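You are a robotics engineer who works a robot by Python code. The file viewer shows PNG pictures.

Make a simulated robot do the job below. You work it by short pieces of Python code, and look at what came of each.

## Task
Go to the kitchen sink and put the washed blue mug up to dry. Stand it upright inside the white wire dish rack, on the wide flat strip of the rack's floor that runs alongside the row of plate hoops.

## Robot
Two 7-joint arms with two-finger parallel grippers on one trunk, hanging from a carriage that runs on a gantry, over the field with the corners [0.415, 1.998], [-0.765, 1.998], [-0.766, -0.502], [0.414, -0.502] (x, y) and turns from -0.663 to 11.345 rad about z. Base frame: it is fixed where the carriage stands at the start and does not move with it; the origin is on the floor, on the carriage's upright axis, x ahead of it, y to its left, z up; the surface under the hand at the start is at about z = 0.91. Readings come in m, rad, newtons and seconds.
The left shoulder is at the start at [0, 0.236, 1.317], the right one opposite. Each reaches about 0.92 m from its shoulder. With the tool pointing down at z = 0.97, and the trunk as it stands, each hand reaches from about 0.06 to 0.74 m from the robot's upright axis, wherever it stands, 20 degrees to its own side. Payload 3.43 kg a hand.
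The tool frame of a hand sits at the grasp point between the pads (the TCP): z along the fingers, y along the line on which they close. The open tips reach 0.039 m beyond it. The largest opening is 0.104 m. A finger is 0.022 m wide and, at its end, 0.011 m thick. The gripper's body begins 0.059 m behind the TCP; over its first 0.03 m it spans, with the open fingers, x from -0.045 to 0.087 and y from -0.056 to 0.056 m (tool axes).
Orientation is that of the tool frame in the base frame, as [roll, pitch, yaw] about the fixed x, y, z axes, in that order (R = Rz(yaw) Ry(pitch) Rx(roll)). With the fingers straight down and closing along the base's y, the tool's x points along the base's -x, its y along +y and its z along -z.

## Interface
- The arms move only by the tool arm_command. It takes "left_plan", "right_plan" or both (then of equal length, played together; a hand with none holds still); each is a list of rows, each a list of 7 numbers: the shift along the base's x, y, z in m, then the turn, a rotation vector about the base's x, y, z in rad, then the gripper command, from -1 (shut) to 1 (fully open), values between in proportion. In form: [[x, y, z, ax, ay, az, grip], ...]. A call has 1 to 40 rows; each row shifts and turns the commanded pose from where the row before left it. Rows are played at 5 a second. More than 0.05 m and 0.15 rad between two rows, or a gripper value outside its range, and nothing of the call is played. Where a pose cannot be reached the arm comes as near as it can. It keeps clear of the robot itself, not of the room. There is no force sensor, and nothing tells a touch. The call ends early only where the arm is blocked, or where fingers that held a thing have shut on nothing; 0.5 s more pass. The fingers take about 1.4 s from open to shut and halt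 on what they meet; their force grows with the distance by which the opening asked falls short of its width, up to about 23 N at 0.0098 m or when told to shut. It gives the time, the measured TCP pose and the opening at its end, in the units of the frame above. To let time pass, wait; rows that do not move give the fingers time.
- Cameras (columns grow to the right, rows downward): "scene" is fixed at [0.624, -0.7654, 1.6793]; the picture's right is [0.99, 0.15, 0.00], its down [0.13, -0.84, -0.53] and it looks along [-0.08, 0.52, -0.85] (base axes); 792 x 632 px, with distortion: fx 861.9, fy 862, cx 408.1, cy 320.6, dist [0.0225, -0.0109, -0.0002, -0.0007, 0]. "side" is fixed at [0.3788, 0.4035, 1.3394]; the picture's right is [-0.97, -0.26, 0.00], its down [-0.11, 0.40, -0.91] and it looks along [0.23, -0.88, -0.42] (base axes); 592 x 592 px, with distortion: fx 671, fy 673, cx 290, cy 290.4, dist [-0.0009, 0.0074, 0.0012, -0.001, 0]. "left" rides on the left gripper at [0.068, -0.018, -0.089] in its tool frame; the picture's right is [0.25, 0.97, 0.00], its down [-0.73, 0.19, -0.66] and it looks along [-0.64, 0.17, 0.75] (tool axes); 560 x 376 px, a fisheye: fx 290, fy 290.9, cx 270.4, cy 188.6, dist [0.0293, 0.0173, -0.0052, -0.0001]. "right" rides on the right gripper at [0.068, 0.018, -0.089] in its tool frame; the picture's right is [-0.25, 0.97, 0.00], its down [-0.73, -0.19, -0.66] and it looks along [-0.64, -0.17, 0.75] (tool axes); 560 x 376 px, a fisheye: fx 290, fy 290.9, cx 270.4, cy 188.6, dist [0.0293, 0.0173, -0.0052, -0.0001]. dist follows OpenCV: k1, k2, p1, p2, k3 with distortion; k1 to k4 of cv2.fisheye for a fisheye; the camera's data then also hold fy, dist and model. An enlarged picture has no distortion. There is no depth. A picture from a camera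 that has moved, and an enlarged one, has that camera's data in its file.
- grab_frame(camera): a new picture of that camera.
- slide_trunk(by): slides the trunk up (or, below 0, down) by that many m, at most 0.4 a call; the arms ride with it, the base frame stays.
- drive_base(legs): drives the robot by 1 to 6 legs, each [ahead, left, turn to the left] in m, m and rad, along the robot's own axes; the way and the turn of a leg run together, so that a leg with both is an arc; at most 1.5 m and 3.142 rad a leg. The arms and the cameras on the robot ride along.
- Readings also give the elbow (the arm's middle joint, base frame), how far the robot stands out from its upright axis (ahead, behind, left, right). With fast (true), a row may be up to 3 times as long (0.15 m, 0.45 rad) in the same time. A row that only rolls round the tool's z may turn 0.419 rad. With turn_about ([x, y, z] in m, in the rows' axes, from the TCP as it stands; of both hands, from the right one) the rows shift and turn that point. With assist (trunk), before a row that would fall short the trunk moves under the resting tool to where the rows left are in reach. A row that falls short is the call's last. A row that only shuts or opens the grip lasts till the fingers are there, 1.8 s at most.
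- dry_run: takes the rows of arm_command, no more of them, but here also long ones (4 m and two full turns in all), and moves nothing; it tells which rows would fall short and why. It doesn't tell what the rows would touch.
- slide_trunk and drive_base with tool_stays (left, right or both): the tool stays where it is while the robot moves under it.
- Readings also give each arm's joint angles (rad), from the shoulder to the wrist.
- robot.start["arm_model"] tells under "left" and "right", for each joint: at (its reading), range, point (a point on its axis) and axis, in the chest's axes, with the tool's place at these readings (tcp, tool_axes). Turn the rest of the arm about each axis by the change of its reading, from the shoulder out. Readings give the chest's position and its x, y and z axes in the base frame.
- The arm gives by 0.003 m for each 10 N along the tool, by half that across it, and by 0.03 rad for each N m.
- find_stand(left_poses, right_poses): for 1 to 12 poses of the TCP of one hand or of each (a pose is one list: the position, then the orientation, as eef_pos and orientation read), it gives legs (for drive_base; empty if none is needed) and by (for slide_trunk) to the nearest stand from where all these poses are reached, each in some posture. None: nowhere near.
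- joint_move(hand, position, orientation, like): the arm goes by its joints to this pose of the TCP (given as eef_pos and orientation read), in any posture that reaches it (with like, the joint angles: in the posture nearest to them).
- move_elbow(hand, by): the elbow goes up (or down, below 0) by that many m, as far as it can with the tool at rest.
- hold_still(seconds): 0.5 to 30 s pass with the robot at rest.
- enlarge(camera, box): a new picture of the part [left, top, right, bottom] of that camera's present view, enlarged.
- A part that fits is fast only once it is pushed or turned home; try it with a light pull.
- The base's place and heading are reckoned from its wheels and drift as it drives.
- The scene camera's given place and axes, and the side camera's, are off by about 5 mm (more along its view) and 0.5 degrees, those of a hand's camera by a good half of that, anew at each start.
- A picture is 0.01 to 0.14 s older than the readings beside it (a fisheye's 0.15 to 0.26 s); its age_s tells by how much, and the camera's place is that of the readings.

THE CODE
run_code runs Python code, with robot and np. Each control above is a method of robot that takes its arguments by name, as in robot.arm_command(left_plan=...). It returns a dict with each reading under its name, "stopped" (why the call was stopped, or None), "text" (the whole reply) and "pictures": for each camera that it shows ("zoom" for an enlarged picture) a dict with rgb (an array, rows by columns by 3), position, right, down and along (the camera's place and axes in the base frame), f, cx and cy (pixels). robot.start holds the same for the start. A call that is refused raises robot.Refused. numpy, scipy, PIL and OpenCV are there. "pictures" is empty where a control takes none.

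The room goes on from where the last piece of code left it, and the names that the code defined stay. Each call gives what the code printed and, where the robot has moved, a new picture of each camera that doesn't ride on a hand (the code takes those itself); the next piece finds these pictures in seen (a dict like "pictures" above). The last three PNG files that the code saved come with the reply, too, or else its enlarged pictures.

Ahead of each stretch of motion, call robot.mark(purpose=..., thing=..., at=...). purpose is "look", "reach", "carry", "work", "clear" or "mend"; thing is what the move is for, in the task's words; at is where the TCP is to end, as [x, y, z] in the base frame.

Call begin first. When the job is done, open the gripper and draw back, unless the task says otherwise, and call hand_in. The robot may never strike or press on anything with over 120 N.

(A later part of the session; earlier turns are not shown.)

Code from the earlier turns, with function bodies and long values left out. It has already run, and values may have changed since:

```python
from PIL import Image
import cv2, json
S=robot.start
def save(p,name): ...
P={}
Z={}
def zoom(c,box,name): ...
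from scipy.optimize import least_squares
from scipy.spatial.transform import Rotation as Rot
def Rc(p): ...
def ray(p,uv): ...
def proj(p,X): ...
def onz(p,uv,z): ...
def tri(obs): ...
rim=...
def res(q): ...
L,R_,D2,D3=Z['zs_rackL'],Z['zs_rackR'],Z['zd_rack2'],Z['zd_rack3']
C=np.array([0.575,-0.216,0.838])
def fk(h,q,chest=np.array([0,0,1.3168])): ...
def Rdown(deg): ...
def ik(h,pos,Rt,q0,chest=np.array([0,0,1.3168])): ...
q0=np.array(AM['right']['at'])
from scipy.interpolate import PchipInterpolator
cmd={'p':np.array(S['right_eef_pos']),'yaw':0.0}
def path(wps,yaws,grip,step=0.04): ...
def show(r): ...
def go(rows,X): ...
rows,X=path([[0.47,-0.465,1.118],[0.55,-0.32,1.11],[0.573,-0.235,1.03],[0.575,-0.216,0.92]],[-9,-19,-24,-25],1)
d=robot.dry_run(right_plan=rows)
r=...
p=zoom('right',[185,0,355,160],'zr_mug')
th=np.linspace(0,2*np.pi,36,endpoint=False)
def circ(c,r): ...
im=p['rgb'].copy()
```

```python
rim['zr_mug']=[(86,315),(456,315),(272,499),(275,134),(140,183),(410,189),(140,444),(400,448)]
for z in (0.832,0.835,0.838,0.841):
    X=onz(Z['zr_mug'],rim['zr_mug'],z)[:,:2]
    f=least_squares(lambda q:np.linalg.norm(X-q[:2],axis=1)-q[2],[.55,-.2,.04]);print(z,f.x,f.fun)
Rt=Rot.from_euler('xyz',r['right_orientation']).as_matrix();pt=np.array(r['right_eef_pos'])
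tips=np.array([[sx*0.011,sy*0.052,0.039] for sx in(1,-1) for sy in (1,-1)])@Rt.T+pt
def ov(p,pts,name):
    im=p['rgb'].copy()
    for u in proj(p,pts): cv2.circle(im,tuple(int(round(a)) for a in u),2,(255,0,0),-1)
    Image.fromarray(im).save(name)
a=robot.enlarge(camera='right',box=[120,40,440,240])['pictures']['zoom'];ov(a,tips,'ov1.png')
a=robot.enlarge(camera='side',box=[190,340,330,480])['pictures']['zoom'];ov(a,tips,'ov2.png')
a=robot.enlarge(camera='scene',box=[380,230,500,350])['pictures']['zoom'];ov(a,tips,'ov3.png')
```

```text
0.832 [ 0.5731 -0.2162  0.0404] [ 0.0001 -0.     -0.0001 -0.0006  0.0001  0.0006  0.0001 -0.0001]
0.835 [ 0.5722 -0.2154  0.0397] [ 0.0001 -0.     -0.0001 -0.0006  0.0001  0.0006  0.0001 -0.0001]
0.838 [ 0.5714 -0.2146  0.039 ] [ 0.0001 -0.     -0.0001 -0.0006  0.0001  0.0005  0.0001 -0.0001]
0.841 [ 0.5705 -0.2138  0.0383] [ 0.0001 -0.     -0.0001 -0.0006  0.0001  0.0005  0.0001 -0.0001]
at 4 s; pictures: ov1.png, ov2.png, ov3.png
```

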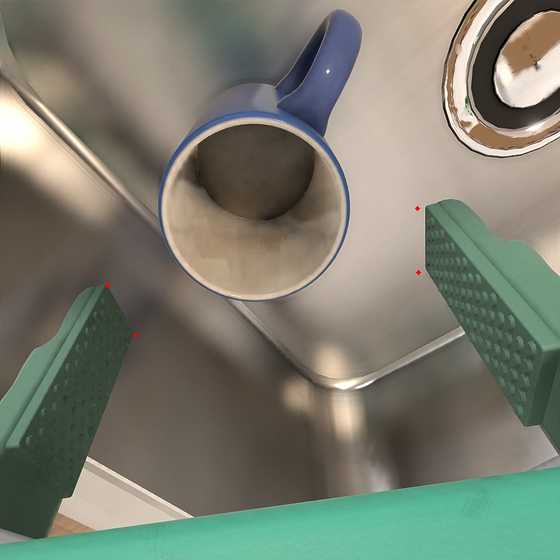

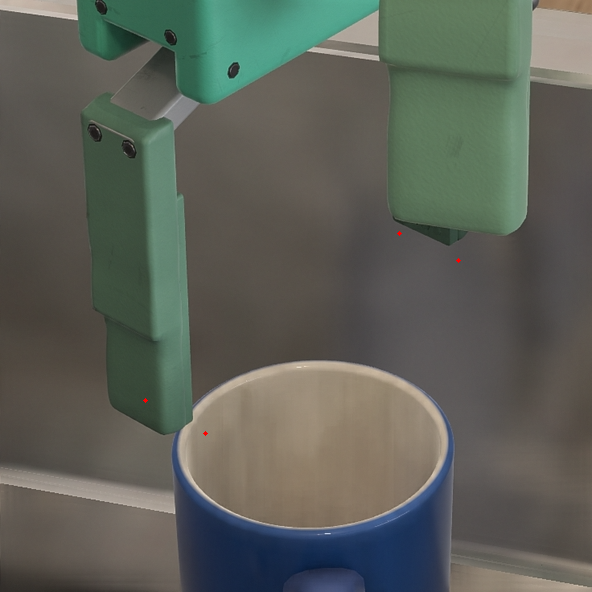

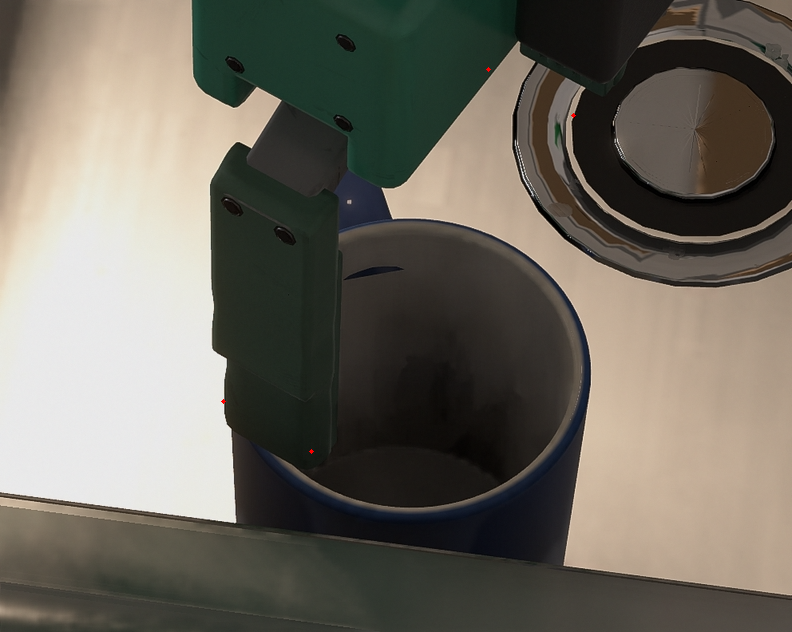

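```python
rows,X=path([[0.5724,-0.2162,0.885],[0.5724,-0.2162,0.821]],[-24.5,-24],1,step=0.025)
d=robot.dry_run(right_plan=rows);print(d['text'])
if 'every row is in reach' in d['text']:
    robot.mark(purpose='reach',thing='blue mug',at=[0.573,-0.2155,0.82])
    r=go(rows+[[0,0,0,0,0,0,-1]],X)
    rg=r
    p=robot.grab_frame(camera='right')['pictures']['right'];P['r2']=p;save(p,'r2.png')
    zoom('side',[180,380,350,550],'zd_grasp')
    zoom('left',[60,0,240,170],'zl_grasp')
```

```text
every row is in reach
stopped None
t 7.4
right_eef_pos [0.5738, -0.2159, 0.8208]
right_orientation [-3.138, 0.006, 2.72]
right_gripper_width 0.0
right_joint angles [-0.038, 0.408, 0.281, 0.887, 2.519, 1.915, 2.981]
right_elbow [0.1954, -0.2307, 1.0673]
left_eef_pos [0.4745, -0.0426, 1.1144]
chest position [0.0007, 0.0009, 1.321]
zd_grasp (592, 592, 3) {'position': array([0.3788, 0.4035, 1.3394]), 'right': array([-0.9665, -0.2568,  0.    ]), 'down': array([-0.107 ,  0.4026, -0.9091]), 'along': array([ 0.2335, -0.8786, -0.4166]), 'f': 2336.7, 'cx': 382.6, 'cy': -309.5, 'age_s': 0.028}
zl_grasp (560, 560, 3) {'position': array([ 0.4048, -0.0586,  1.2013]), 'right': array([-0.2526,  0.9676, -0.0014]), 'down': array([0.7288, 0.1912, 0.6576]), 'along': array([ 0.6365,  0.1651, -0.7534]), 'f': 612.6, 'cx': 624.4, 'cy': 578.7, 'age_s': 0.205}
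at 7 s; pictures: scene, side, r2.png, zd_grasp.png, zl_grasp.png
```

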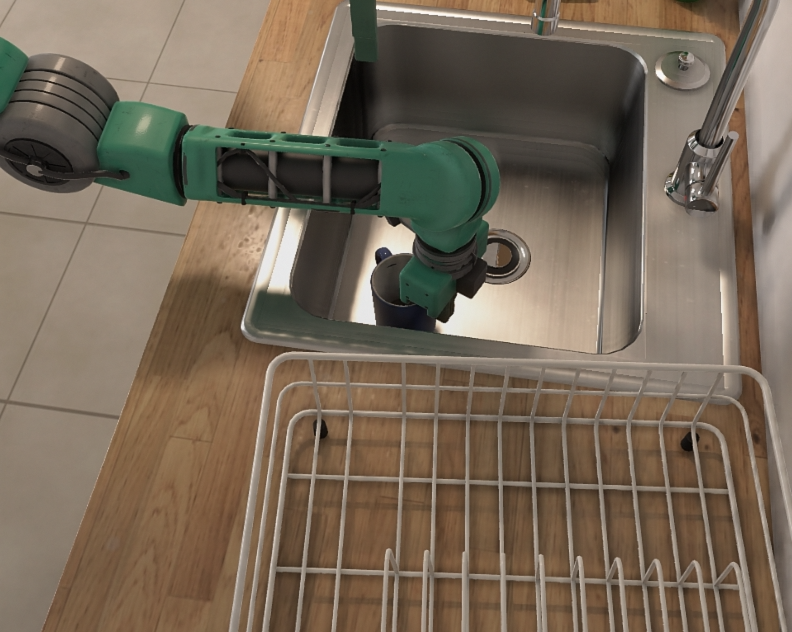

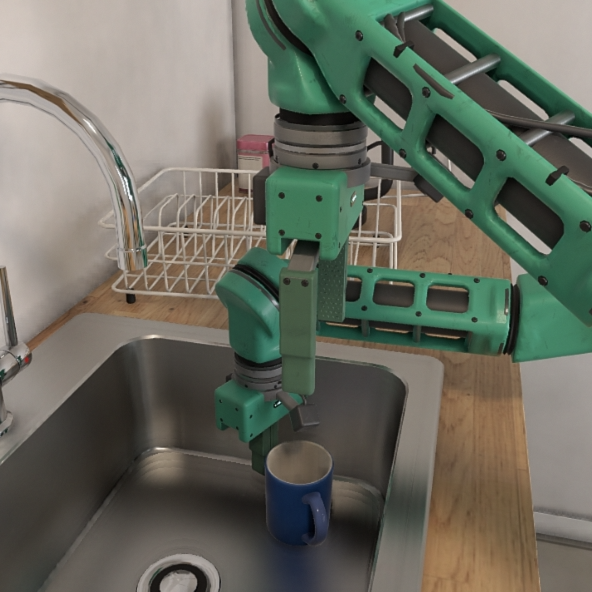

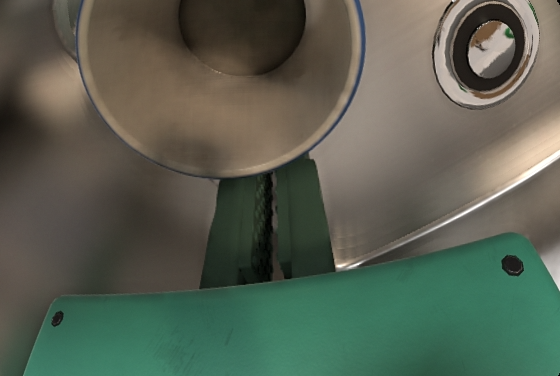

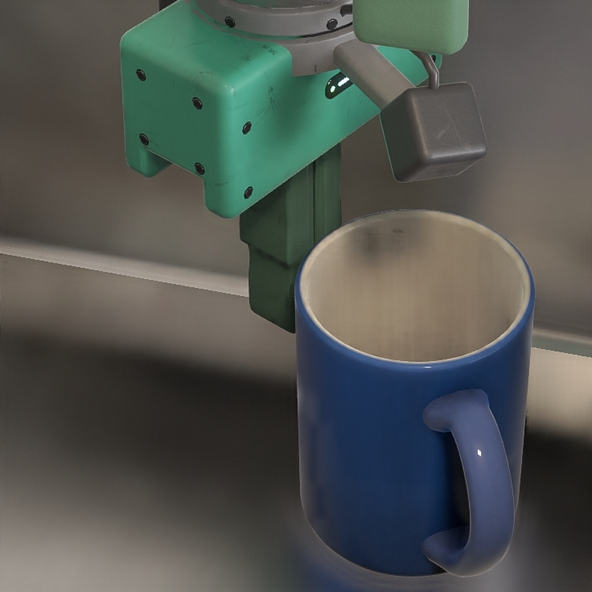

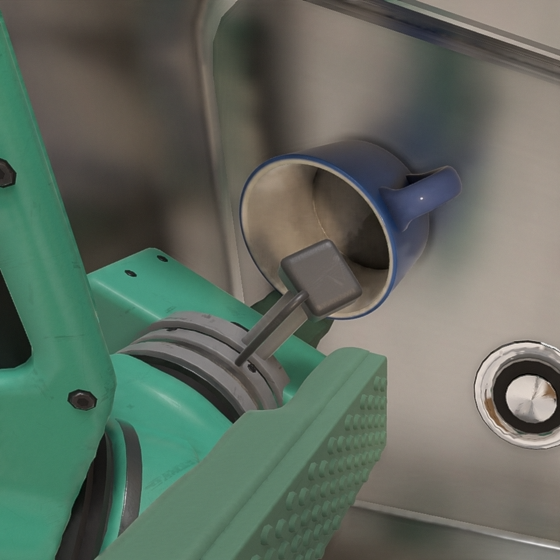

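```python
print(rg['text'])
def fitc(p,uv,z):
    X=onz(p,uv,z)[:,:2]
    f=least_squares(lambda q:np.linalg.norm(X-q[:2],axis=1)-q[2],[*X.mean(0),.04]);return f.x,np.abs(f.fun).max().round(4)
Rt=Rot.from_euler('xyz',rg['right_orientation']).as_matrix();pt=np.array(rg['right_eef_pos'])
for z in (0.832,0.835,0.838,0.841):
    a=fitc(P['r2'],[(81,0),(76,50),(96,110),(150,160),(220,179),(300,157),(350,104),(366,45),(359,0)],z)
    print(z,'right',a,'tool',Rt.T@(np.r_[a[0][:2],z]-pt))
    print('   side',fitc(Z['zd_grasp'],[(294,290),(535,290),(415,209),(418,371),(330,233),(500,232),(335,349),(500,347)],z))
    print('   left',fitc(Z['zl_grasp'],[(239,210),(290,153),(255,168),(360,180),(397,255),(380,305),(345,319),(260,272)],z))
print('handle root',tri([(Z['zd_grasp'],(458,408)),(Z['zl_grasp'],(393,208))]))
print('handle tip',onz(Z['zl_grasp'],(457,177),0.795))
zoom('scene',[350,220,500,350],'zs_g')
zoom('right',[150,110,380,310],'zr_g')
zoom('side',[240,420,350,560],'zd_g')
```

```text
t: 7.4
left_eef_pos: [0.4745, -0.0426, 1.1144]
left_orientation: [-3.141, 0.0, -3.141]
left_gripper_width: 0.1042
left_joint angles: [-0.529, 0.22, 1.251, 0.593, 1.831, 2.878, 2.36]
left_elbow: [0.1726, 0.1356, 1.1832]
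right_eef_pos: [0.5738, -0.2159, 0.8208]
right_orientation: [-3.138, 0.006, 2.72]
right_gripper_width: 0.0
right_joint angles: [-0.038, 0.408, 0.281, 0.887, 2.519, 1.915, 2.981]
right_elbow: [0.1954, -0.2307, 1.0673]
right joints allow a turn about the tool's z of: [0.0, -6.109]
trunk travel left (down, up): [-0.414, 0.226]
robot x, y, heading: [-0.0011, -0.0013, -0.006]
stands out: [0.634, 0.097, 0.333, 0.309]
chest position: [0.0007, 0.0009, 1.321]
chest axes: [[1.0, 0.0, 0.0001], [0.0, 1.0, -0.0001], [-0.0001, 0.0001, 1.0]]
0.832 right (array([ 0.5245, -0.1968,  0.0416]), np.float64(0.0003)) tool [ 0.0528 -0.0028 -0.0115]
   side (array([ 0.5297, -0.2067,  0.041 ]), np.float64(0.0009))
   left (array([ 0.5248, -0.198 ,  0.0405]), np.float64(0.0007))
0.835 right (array([ 0.5242, -0.1957,  0.0399]), np.float64(0.0003)) tool [ 0.0534 -0.002  -0.0145]
   side (array([ 0.5288, -0.2031,  0.0407]), np.float64(0.0009))
   left (array([ 0.5238, -0.1969,  0.0402]), np.float64(0.0007))
0.838 right (array([ 0.5239, -0.1947,  0.0383]), np.float64(0.0003)) tool [ 0.0541 -0.0011 -0.0175]
   side (array([ 0.5279, -0.1995,  0.0405]), np.float64(0.0009))
   left (array([ 0.5228, -0.1958,  0.0399]), np.float64(0.0007))
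0.841 right (array([ 0.5236, -0.1937,  0.0367]), np.float64(0.0003)) tool [ 0.0547 -0.0003 -0.0205]
   side (array([ 0.527 , -0.1959,  0.0402]), np.float64(0.0009))
   left (array([ 0.5219, -0.1946,  0.0395]), np.float64(0.0007))
handle root (array([ 0.5026, -0.1627,  0.8227]), array([0.002, 0.002]))
handle tip [ 0.4829 -0.1357  0.795 ]
zs_g (632, 792, 3) {'position': array([ 0.624 , -0.7654,  1.6793]), 'right': array([0.9881, 0.1536, 0.    ]), 'down': array([ 0.1306, -0.8398, -0.5269]), 'along': array([-0.0809,  0.5206, -0.8499]), 'f': 4192.1, 'cx': 313.7, 'cy': 489.2, 'age_s': 0.054}
zr_g (560, 560, 3) {'position': array([ 0.5174, -0.1704,  0.9091]), 'right': array([ 0.6273,  0.7788, -0.0013]), 'down': array([ 0.5844, -0.4697,  0.6617]), 'along': array([ 0.5147, -0.4159, -0.7498]), 'f': 635.0, 'cx': 294.3, 'cy': 224.3, 'age_s': 0.228}
zd_g (592, 592, 3) {'position': array([0.3788, 0.4035, 1.3394]), 'right': array([-0.9665, -0.2568,  0.    ]), 'down': array([-0.107 ,  0.4026, -0.9091]), 'along': array([ 0.2335, -0.8786, -0.4166]), 'f': 2850.2, 'cx': 274.4, 'cy': -548.3, 'age_s': 0.028}
at 7 s; pictures: zs_g.png, zr_g.png, zd_g.png
```

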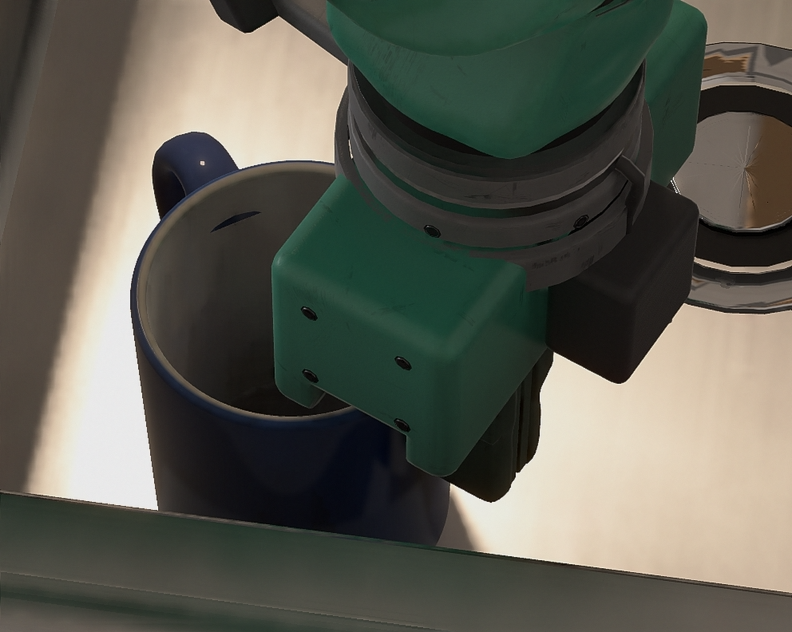

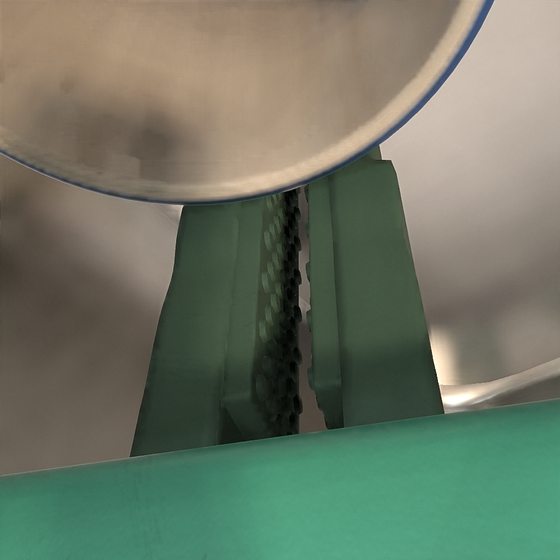

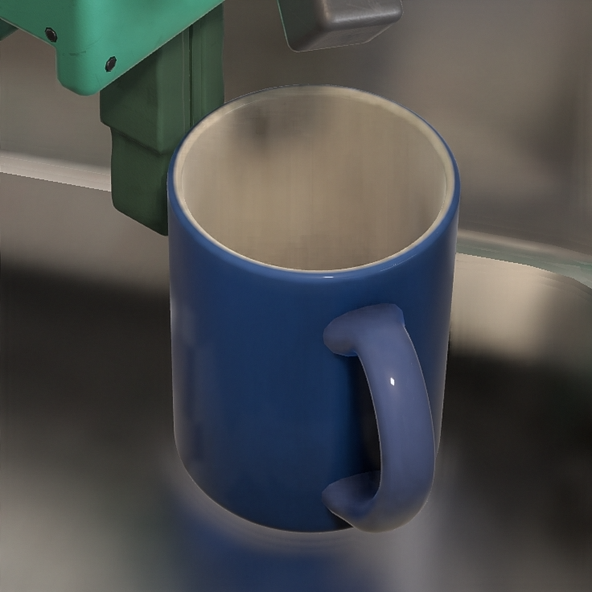

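```python
rows,X=path([[0.5228,-0.1965,0.821]],[-19],1,step=0.02)
rows=[[0,0,0,0,0,0,1]]+rows
d=robot.dry_run(right_plan=rows);print(d['text'])
if 'every row is in reach' in d['text']:
    robot.mark(purpose='mend',thing='blue mug',at=[0.524,-0.196,0.82])
    r=go(rows,X)
    p=robot.grab_frame(camera='right')['pictures']['right'];P['r3']=p
    pt=np.array(r['right_eef_pos'])
    ov(p,circ([pt[0],pt[1],0.835],0.04),'r3.png')
    zoom('side',[215,400,385,570],'zd_grasp2')
    zoom('left',[60,0,240,170],'zl_grasp2')
```

```text
every row is in reach
stopped None
t 10.6
right_eef_pos [0.5241, -0.1957, 0.8212]
right_orientation [-3.137, 0.004, 2.807]
right_gripper_width 0.104
right_joint angles [-0.079, 0.182, 0.377, 1.087, 2.463, 2.021, 2.882]
right_elbow [0.1481, -0.2267, 1.0455]
left_eef_pos [0.4745, -0.0425, 1.1144]
chest position [0.0006, 0.0009, 1.321]
zd_grasp2 (592, 592, 3) {'position': array([0.3788, 0.4035, 1.3394]), 'right': array([-0.9665, -0.2568,  0.    ]), 'down': array([-0.107 ,  0.4026, -0.9091]), 'along': array([ 0.2335, -0.8786, -0.4166]), 'f': 2336.7, 'cx': 260.9, 'cy': -378.9, 'age_s': 0.056}
zl_grasp2 (560, 560, 3) {'position': array([ 0.4047, -0.0585,  1.2013]), 'right': array([-0.2526,  0.9676, -0.0013]), 'down': array([0.7289, 0.1912, 0.6574]), 'along': array([ 0.6363,  0.1651, -0.7536]), 'f': 612.6, 'cx': 624.4, 'cy': 578.7, 'age_s': 0.2}
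at 11 s; pictures: scene, side, r3.png, zd_grasp2.png, zl_grasp2.png
```

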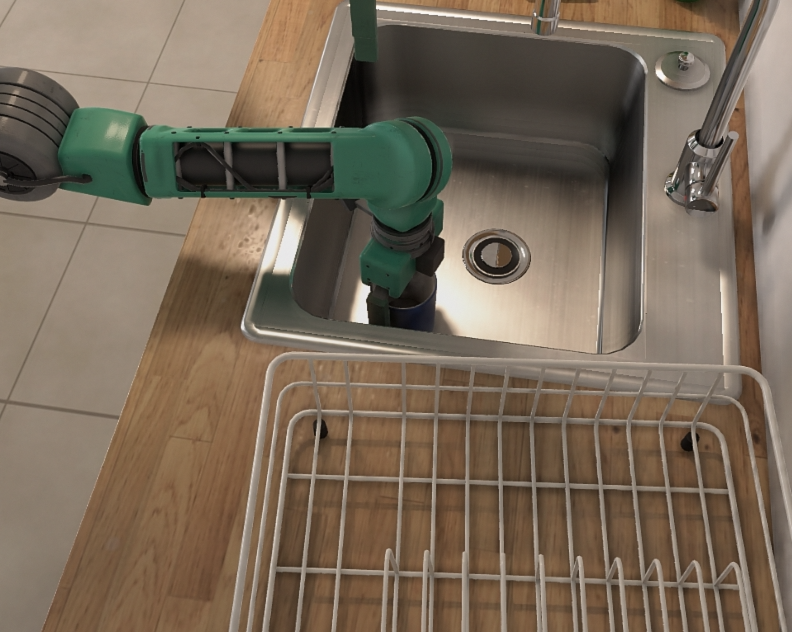

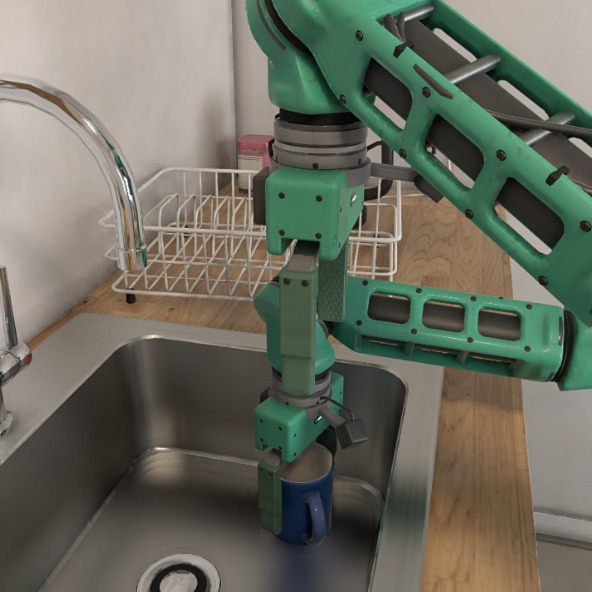

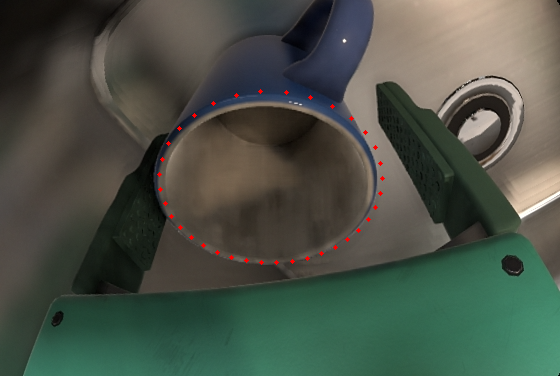

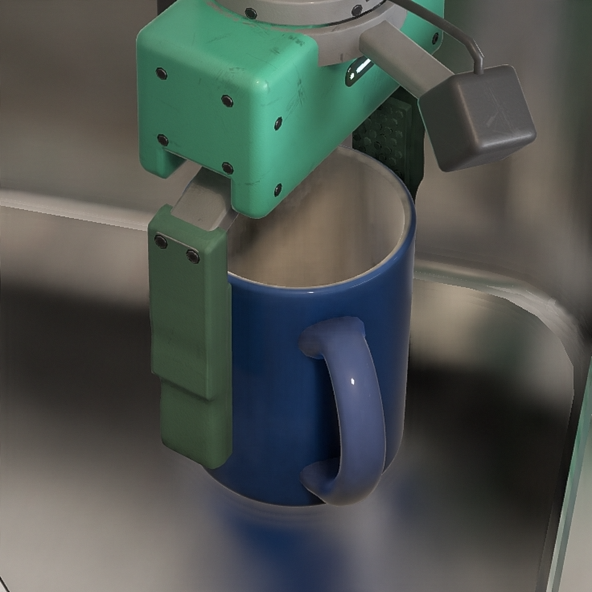

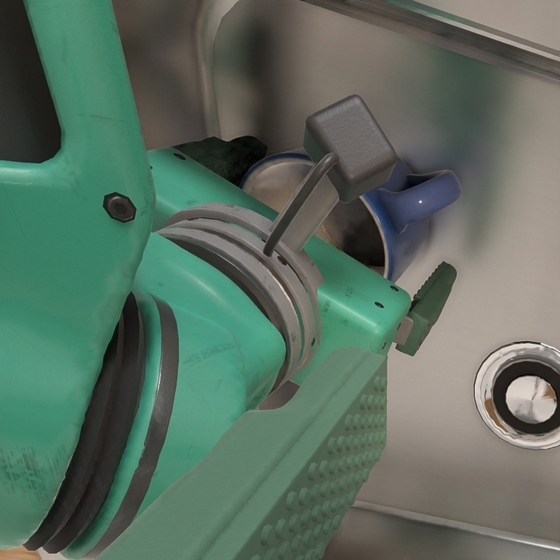

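```python
G=0.27
robot.mark(purpose='mend',thing='blue mug',at=[0.524,-0.196,0.82])
r=robot.arm_command(right_plan=[[0,0,0,0,0,0,G]]);show(r);rg=r
p=robot.grab_frame(camera='right')['pictures']['right'];P['r4']=p
pt=np.array(r['right_eef_pos'])
ov(p,circ([pt[0],pt[1],0.835],0.04),'r4.png')
a=zoom('side',[215,400,385,570],'zd_grasp3')
```

```text
stopped None
t 11.8
right_eef_pos [0.5239, -0.196, 0.821]
right_orientation [-3.137, 0.001, 2.814]
right_gripper_width 0.0798
right_joint angles [-0.079, 0.182, 0.379, 1.087, 2.463, 2.021, 2.873]
right_elbow [0.1481, -0.2267, 1.0455]
left_eef_pos [0.4744, -0.0426, 1.1144]
chest position [0.0006, 0.0008, 1.321]
zd_grasp3 (592, 592, 3) {'position': array([0.3788, 0.4035, 1.3394]), 'right': array([-0.9665, -0.2568,  0.    ]), 'down': array([-0.107 ,  0.4026, -0.9091]), 'along': array([ 0.2335, -0.8786, -0.4166]), 'f': 2336.7, 'cx': 260.9, 'cy': -378.9, 'age_s': 0.054}
at 12 s; pictures: scene, side, r4.png, zd_grasp3.png
```

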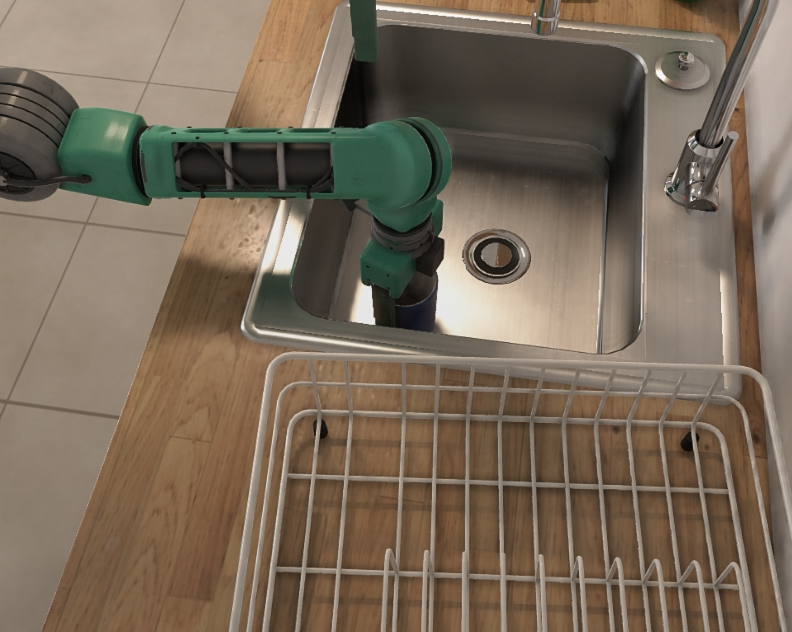

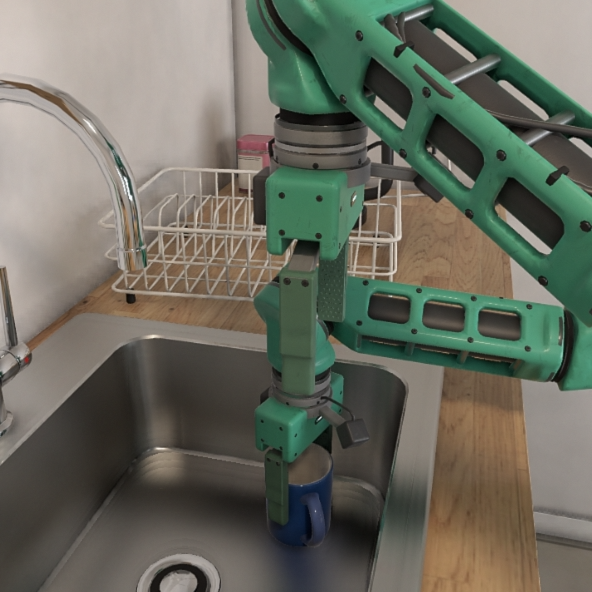

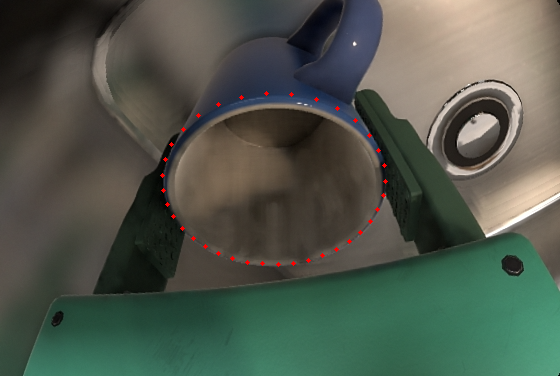

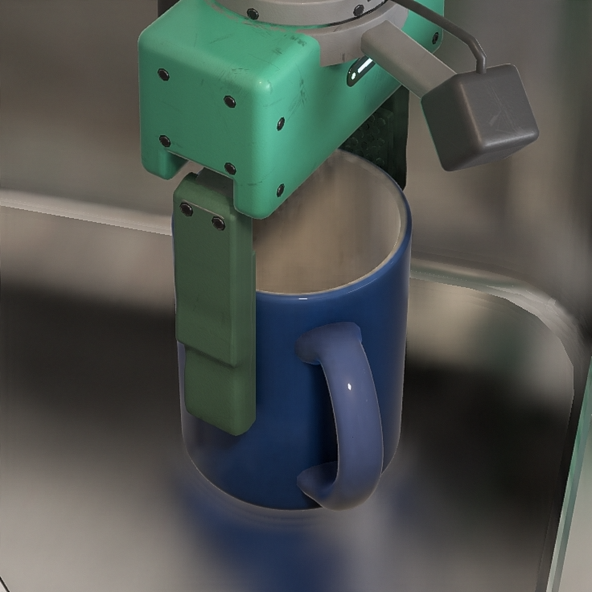

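```python
print('wires at cross1',onz(L,[(278,306),(346,309),(462,314),(531,317),(600,319),(670,321),(740,323)],0.936))
print('frame',onz(L,[(535,180),(602,183),(668,185)],0.936),'hoop feet',onz(L,[(526,512),(600,515),(674,517)],0.936))
rows,X=path([[0.525,-0.198,0.875]],[-19],G,step=0.025)
robot.mark(purpose='carry',thing='blue mug',at=[0.627,-0.483,1.014])
r=go(rows,X)
p=robot.grab_frame(camera='right')['pictures']['right'];P['r5']=p
pt=np.array(r['right_eef_pos'])
ov(p,circ([pt[0],pt[1],pt[2]+0.014],0.04),'r5.png')
a=zoom('side',[215,380,385,550],'zd_lift')
```

```text
wires at cross1 [[ 0.4939 -0.488   0.936 ]
 [ 0.5234 -0.4848  0.936 ]
 [ 0.5735 -0.4793  0.936 ]
 [ 0.6033 -0.4761  0.936 ]
 [ 0.633  -0.4724  0.936 ]
 [ 0.663  -0.4687  0.936 ]
 [ 0.693  -0.4649  0.936 ]]
frame [[ 0.5961 -0.4111  0.936 ]
 [ 0.6262 -0.4079  0.936 ]
 [ 0.6558 -0.4043  0.936 ]] hoop feet [[ 0.6129 -0.5597  0.936 ]
 [ 0.6429 -0.5563  0.936 ]
 [ 0.6729 -0.5524  0.936 ]]
stopped None
t 13.5
right_eef_pos [0.5259, -0.1989, 0.8744]
right_orientation [-3.133, 0.001, 2.815]
right_gripper_width 0.0798
right_joint angles [-0.075, 0.157, 0.475, 1.138, 2.353, 2.21, 2.759]
right_elbow [0.1497, -0.2232, 1.0528]
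left_eef_pos [0.4744, -0.0425, 1.1143]
chest position [0.0005, 0.0009, 1.321]
zd_lift (592, 592, 3) {'position': array([0.3788, 0.4035, 1.3394]), 'right': array([-0.9665, -0.2568,  0.    ]), 'down': array([-0.107 ,  0.4026, -0.9091]), 'along': array([ 0.2335, -0.8786, -0.4166]), 'f': 2336.7, 'cx': 260.9, 'cy': -309.5, 'age_s': 0.052}
at 14 s; pictures: scene, side, r5.png, zd_lift.png
```

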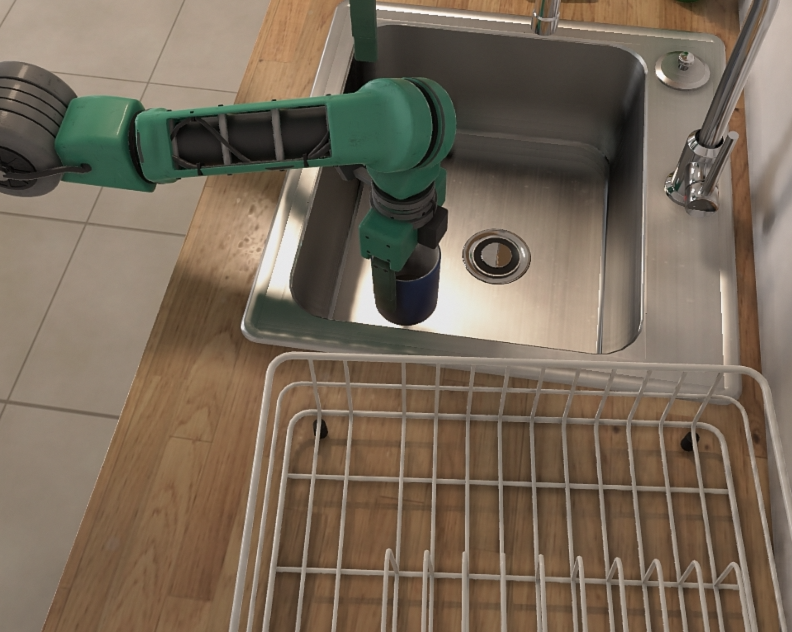

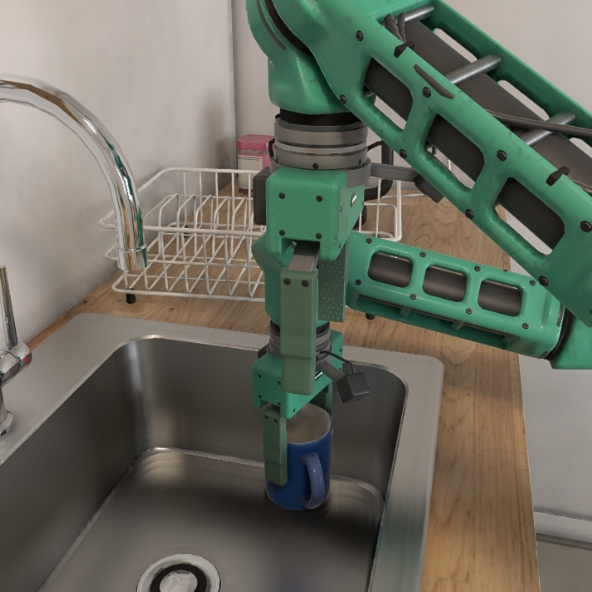

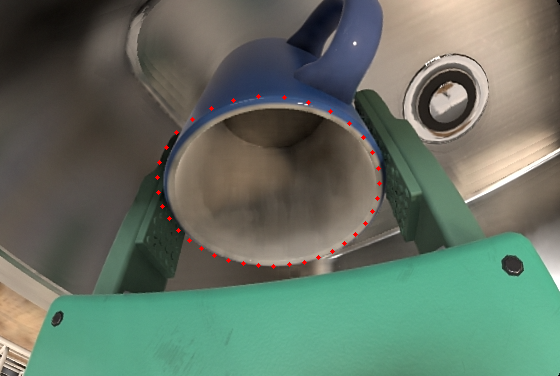

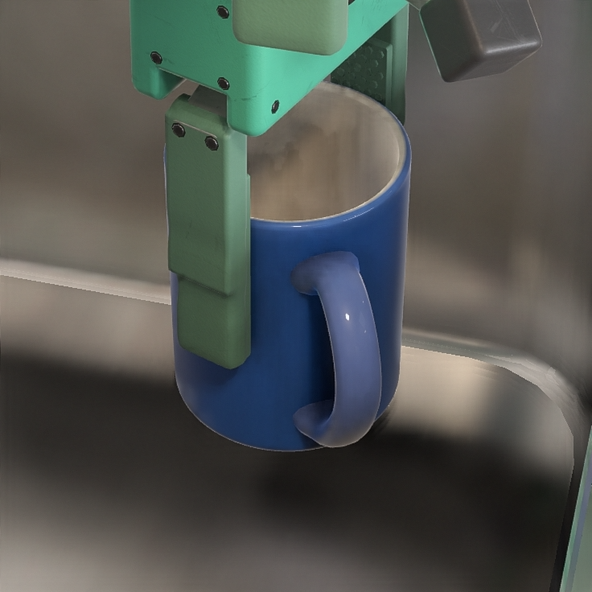

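```python
rows,X=path([[0.543,-0.21,0.98],[0.572,-0.245,1.09],[0.598,-0.32,1.155],[0.618,-0.43,1.16],[0.626,-0.479,1.135],[0.627,-0.484,1.05]],[-15,2,28,54,64,65],G,step=0.03)
print(X)
d=robot.dry_run(right_plan=rows);print(d['text'])
if 'every row is in reach' in d['text'] and np.abs(np.array(rows)[:,5]).max()<0.15:
    robot.mark(purpose='carry',thing='blue mug',at=[0.628,-0.484,1.014])
    r=go(rows,X)
    p=robot.grab_frame(camera='right')['pictures']['right'];P['r6']=p;save(p,'r6.png')
    a=zoom('side',[150,170,300,320],'zd_h')
    a=zoom('scene',[400,370,620,590],'zs_h')
else: print(np.abs(np.array(rows)[:,5]).max())
```

```text
[[ 0.525  -0.198   0.875  -0.3316]
 [ 0.5259 -0.1982  0.8817 -0.3312]
 [ 0.5282 -0.1992  0.898  -0.3273]
 [ 0.5323 -0.2016  0.9236 -0.3137]
 [ 0.5374 -0.2054  0.9517 -0.2906]
 [ 0.5429 -0.2099  0.9793 -0.2625]
 [ 0.5491 -0.2154  1.0073 -0.2195]
 [ 0.5561 -0.2228  1.0355 -0.153 ]
 [ 0.5635 -0.2321  1.0624 -0.0706]
 [ 0.5709 -0.2431  1.0865  0.0202]
 [ 0.5783 -0.2579  1.1094  0.1257]
 [ 0.5859 -0.2785  1.1323  0.2568]
 [ 0.5933 -0.3024  1.1495  0.3951]
 [ 0.5997 -0.3269  1.1557  0.5226]
 [ 0.6053 -0.3542  1.1577  0.6453]
 [ 0.6104 -0.3837  1.1591  0.7655]
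 [ 0.6152 -0.4131  1.1599  0.8787]
 [ 0.6199 -0.4416  1.1585  0.9851]
 [ 0.6248 -0.4716  1.1447  1.0912]
 [ 0.6263 -0.4804  1.1261  1.122 ]
 [ 0.6267 -0.4827  1.1008  1.13  ]
 [ 0.6269 -0.4837  1.0743  1.1336]
 [ 0.627  -0.484   1.0563  1.1344]
 [ 0.627  -0.484   1.05    1.1345]]
every row is in reach
stopped None
t 18.8
right_eef_pos [0.6285, -0.4831, 1.0494]
right_orientation [3.14, 0.002, -2.01]
right_gripper_width 0.0798
right_joint angles [0.377, 0.951, 0.426, 0.368, 2.386, 2.173, 0.874]
right_elbow [0.2788, -0.3445, 1.2362]
left_eef_pos [0.4742, -0.0424, 1.1142]
chest position [0.0005, 0.0002, 1.3227]
zd_h (592, 592, 3) {'position': array([0.3788, 0.4035, 1.3394]), 'right': array([-0.9665, -0.2568,  0.    ]), 'down': array([-0.107 ,  0.4026, -0.9091]), 'along': array([ 0.2335, -0.8786, -0.4166]), 'f': 2648.3, 'cx': 552.2, 'cy': 474.6, 'age_s': 0.027}
zs_h (632, 792, 3) {'position': array([ 0.624 , -0.7654,  1.6793]), 'right': array([0.9881, 0.1536, 0.    ]), 'down': array([ 0.1306, -0.8398, -0.5269]), 'along': array([-0.0809,  0.5206, -0.8499]), 'f': 2483.1, 'cx': 102.5, 'cy': -142.3, 'age_s': 0.053}
at 19 s; pictures: scene, side, r6.png, zd_h.png, zs_h.png
```

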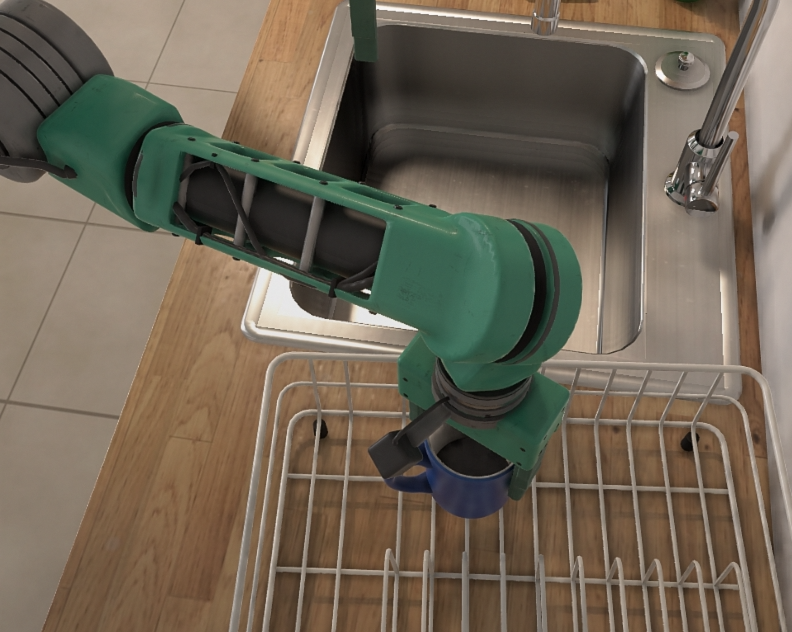

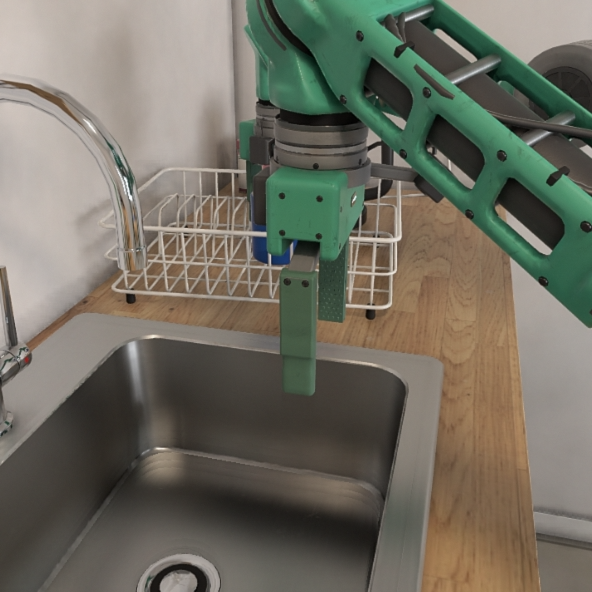

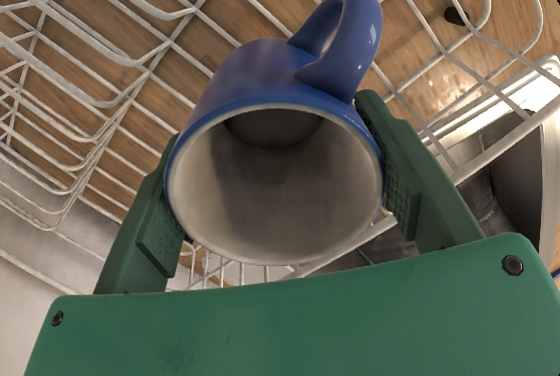

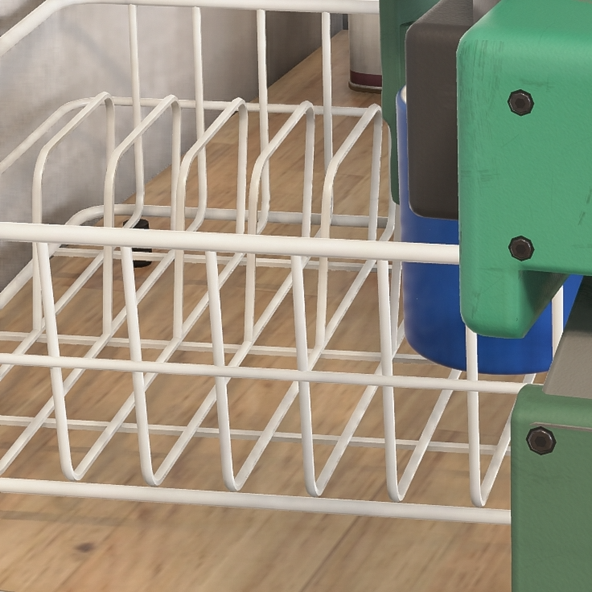

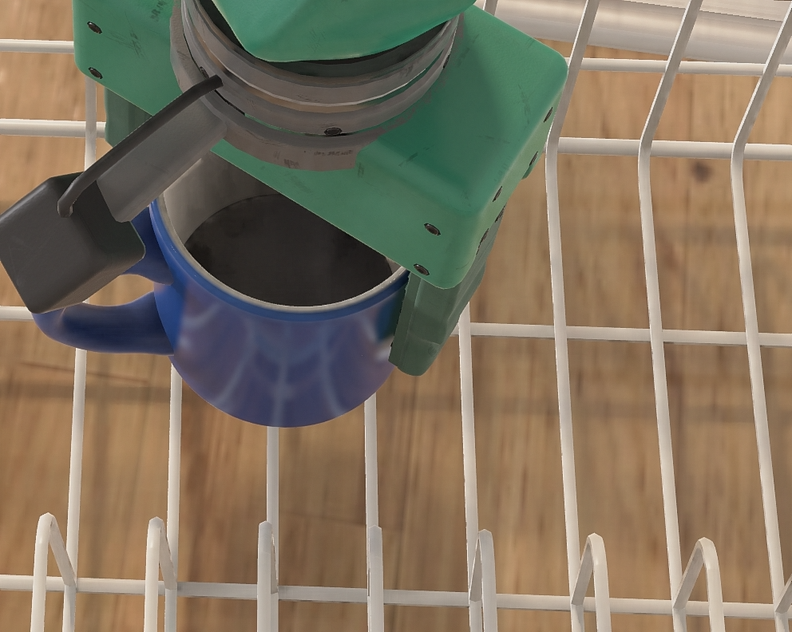

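```python
bs=[(185,380),(215,408),(250,423),(285,427),(325,421),(360,404),(385,380)]
bd=[(410,345),(428,360),(455,370),(495,374),(530,373)]
for rb in (0.036,0.038,0.04):
    f=least_squares(lambda q:np.r_[np.linalg.norm(onz(Z['zs_h'],bs,q[2])[:,:2]-q[:2],axis=1)-rb,np.linalg.norm(onz(Z['zd_h'],bd,q[2])[:,:2]-q[:2]-[q[3],0],axis=1)-rb],[.63,-.48,.975,0]);print(rb,f.x,np.abs(f.fun).max())
print(fitc(Z['zs_h'],bs,0.976))
print('w4',onz(Z['zs_h'],[(273,440),(273,510)],0.938))
# hand camera + scene on floor crossings
print('foot',tri([(P['r6'],(452,16)),(L,(293,216))]))
print('w2 x cross2',onz(P['r6'],[(170,42),(150,72),(133,100)],0.935))
u=np.array([np.cos(np.radians(6.5)),np.sin(np.radians(6.5)),0]);v=np.array([-u[1],u[0],0])
O=np.array([0.6295,-0.484,0.935])
pts=[O+u*a+v*b for a in (-0.14,-0.11,-0.06,-0.03,0,0.03,0.06,0.09) for b in (-0.0747,0.0098,0.0747)]
a=robot.enlarge(camera='right',box=[60,0,300,200])['pictures']['zoom'];ov(a,pts,'ov1.png');Z['ra']=a
a=robot.enlarge(camera='right',box=[330,0,530,170])['pictures']['zoom'];ov(a,pts,'ov2.png');Z['rb']=a
```

```text
0.036 [ 0.6347 -0.4833  0.9732 -0.002 ] 0.0005784207176470421
0.038 [ 0.6342 -0.4816  0.9749 -0.0034] 0.0007752727563207426
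0.04 [ 0.6338 -0.4799  0.9765 -0.0049] 0.0010707264454559579
(array([ 0.6343, -0.4826,  0.0375]), np.float64(0.0003))
w4 [[ 0.6374 -0.5109  0.938 ]
 [ 0.6399 -0.5325  0.938 ]]
foot (array([ 0.4914, -0.4444,  0.935 ]), array([0.0004, 0.0004]))
w2 x cross2 [[ 0.6633 -0.5508  0.935 ]
 [ 0.6915 -0.547   0.935 ]
 [ 0.7203 -0.543   0.935 ]]
at 19 s; pictures: ov1.png, ov2.png
```

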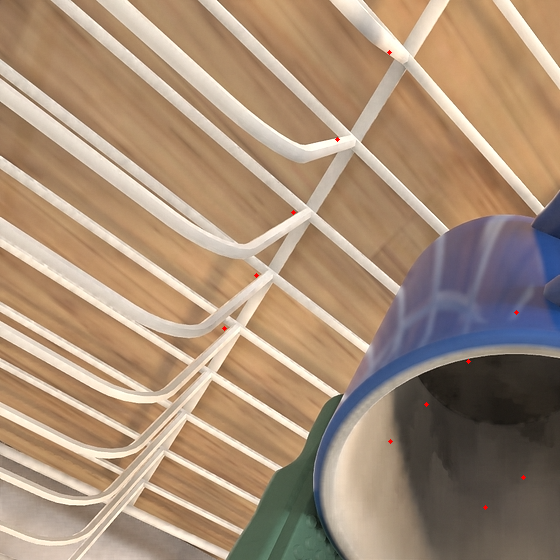

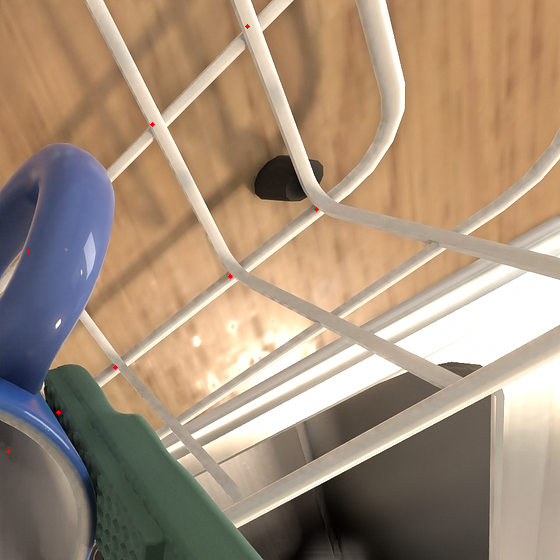

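```python
robot.mark(purpose='carry',thing='blue mug',at=[0.628,-0.483,1.014])
z0=r['right_eef_pos'][2]
dz=[-0.006,-0.010,-0.009,-0.005,-0.003,-0.002,-0.001]
rows=[[-0.0005 if i<2 else 0,0,d,0,0,0,G] for i,d in enumerate(dz)]
r=robot.arm_command(right_plan=rows);show(r);cmd['p']+=np.array(rows)[:,:3].sum(0)
print('free z would be',z0+sum(dz))
p=robot.grab_frame(camera='right')['pictures']['right'];P['r7']=p;save(p,'r7.png')
a=zoom('side',[215,210,315,310],'zd_h2')
a=zoom('scene',[400,370,620,590],'zs_h2')
```

```text
stopped None
t 20.4
right_eef_pos [0.6263, -0.4839, 1.0145]
right_orientation [3.141, 0.003, -2.01]
right_gripper_width 0.0798
right_joint angles [0.379, 0.939, 0.363, 0.391, 2.433, 2.091, 0.92]
right_elbow [0.2769, -0.3442, 1.221]
left_eef_pos [0.4742, -0.0424, 1.1143]
chest position [0.0005, 0.0002, 1.3227]
free z would be 1.0134
zd_h2 (592, 592, 3) {'position': array([0.3788, 0.4035, 1.3394]), 'right': array([-0.9665, -0.2568,  0.    ]), 'down': array([-0.107 ,  0.4026, -0.9091]), 'along': array([ 0.2335, -0.8786, -0.4166]), 'f': 3974.7, 'cx': 443.9, 'cy': 475.6, 'age_s': 0.024}
zs_h2 (632, 792, 3) {'position': array([ 0.624 , -0.7654,  1.6793]), 'right': array([0.9881, 0.1536, 0.    ]), 'down': array([ 0.1306, -0.8398, -0.5269]), 'along': array([-0.0809,  0.5206, -0.8499]), 'f': 2483.1, 'cx': 102.5, 'cy': -142.3, 'age_s': 0.05}
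at 20 s; pictures: scene, side, r7.png, zd_h2.png, zs_h2.png
```

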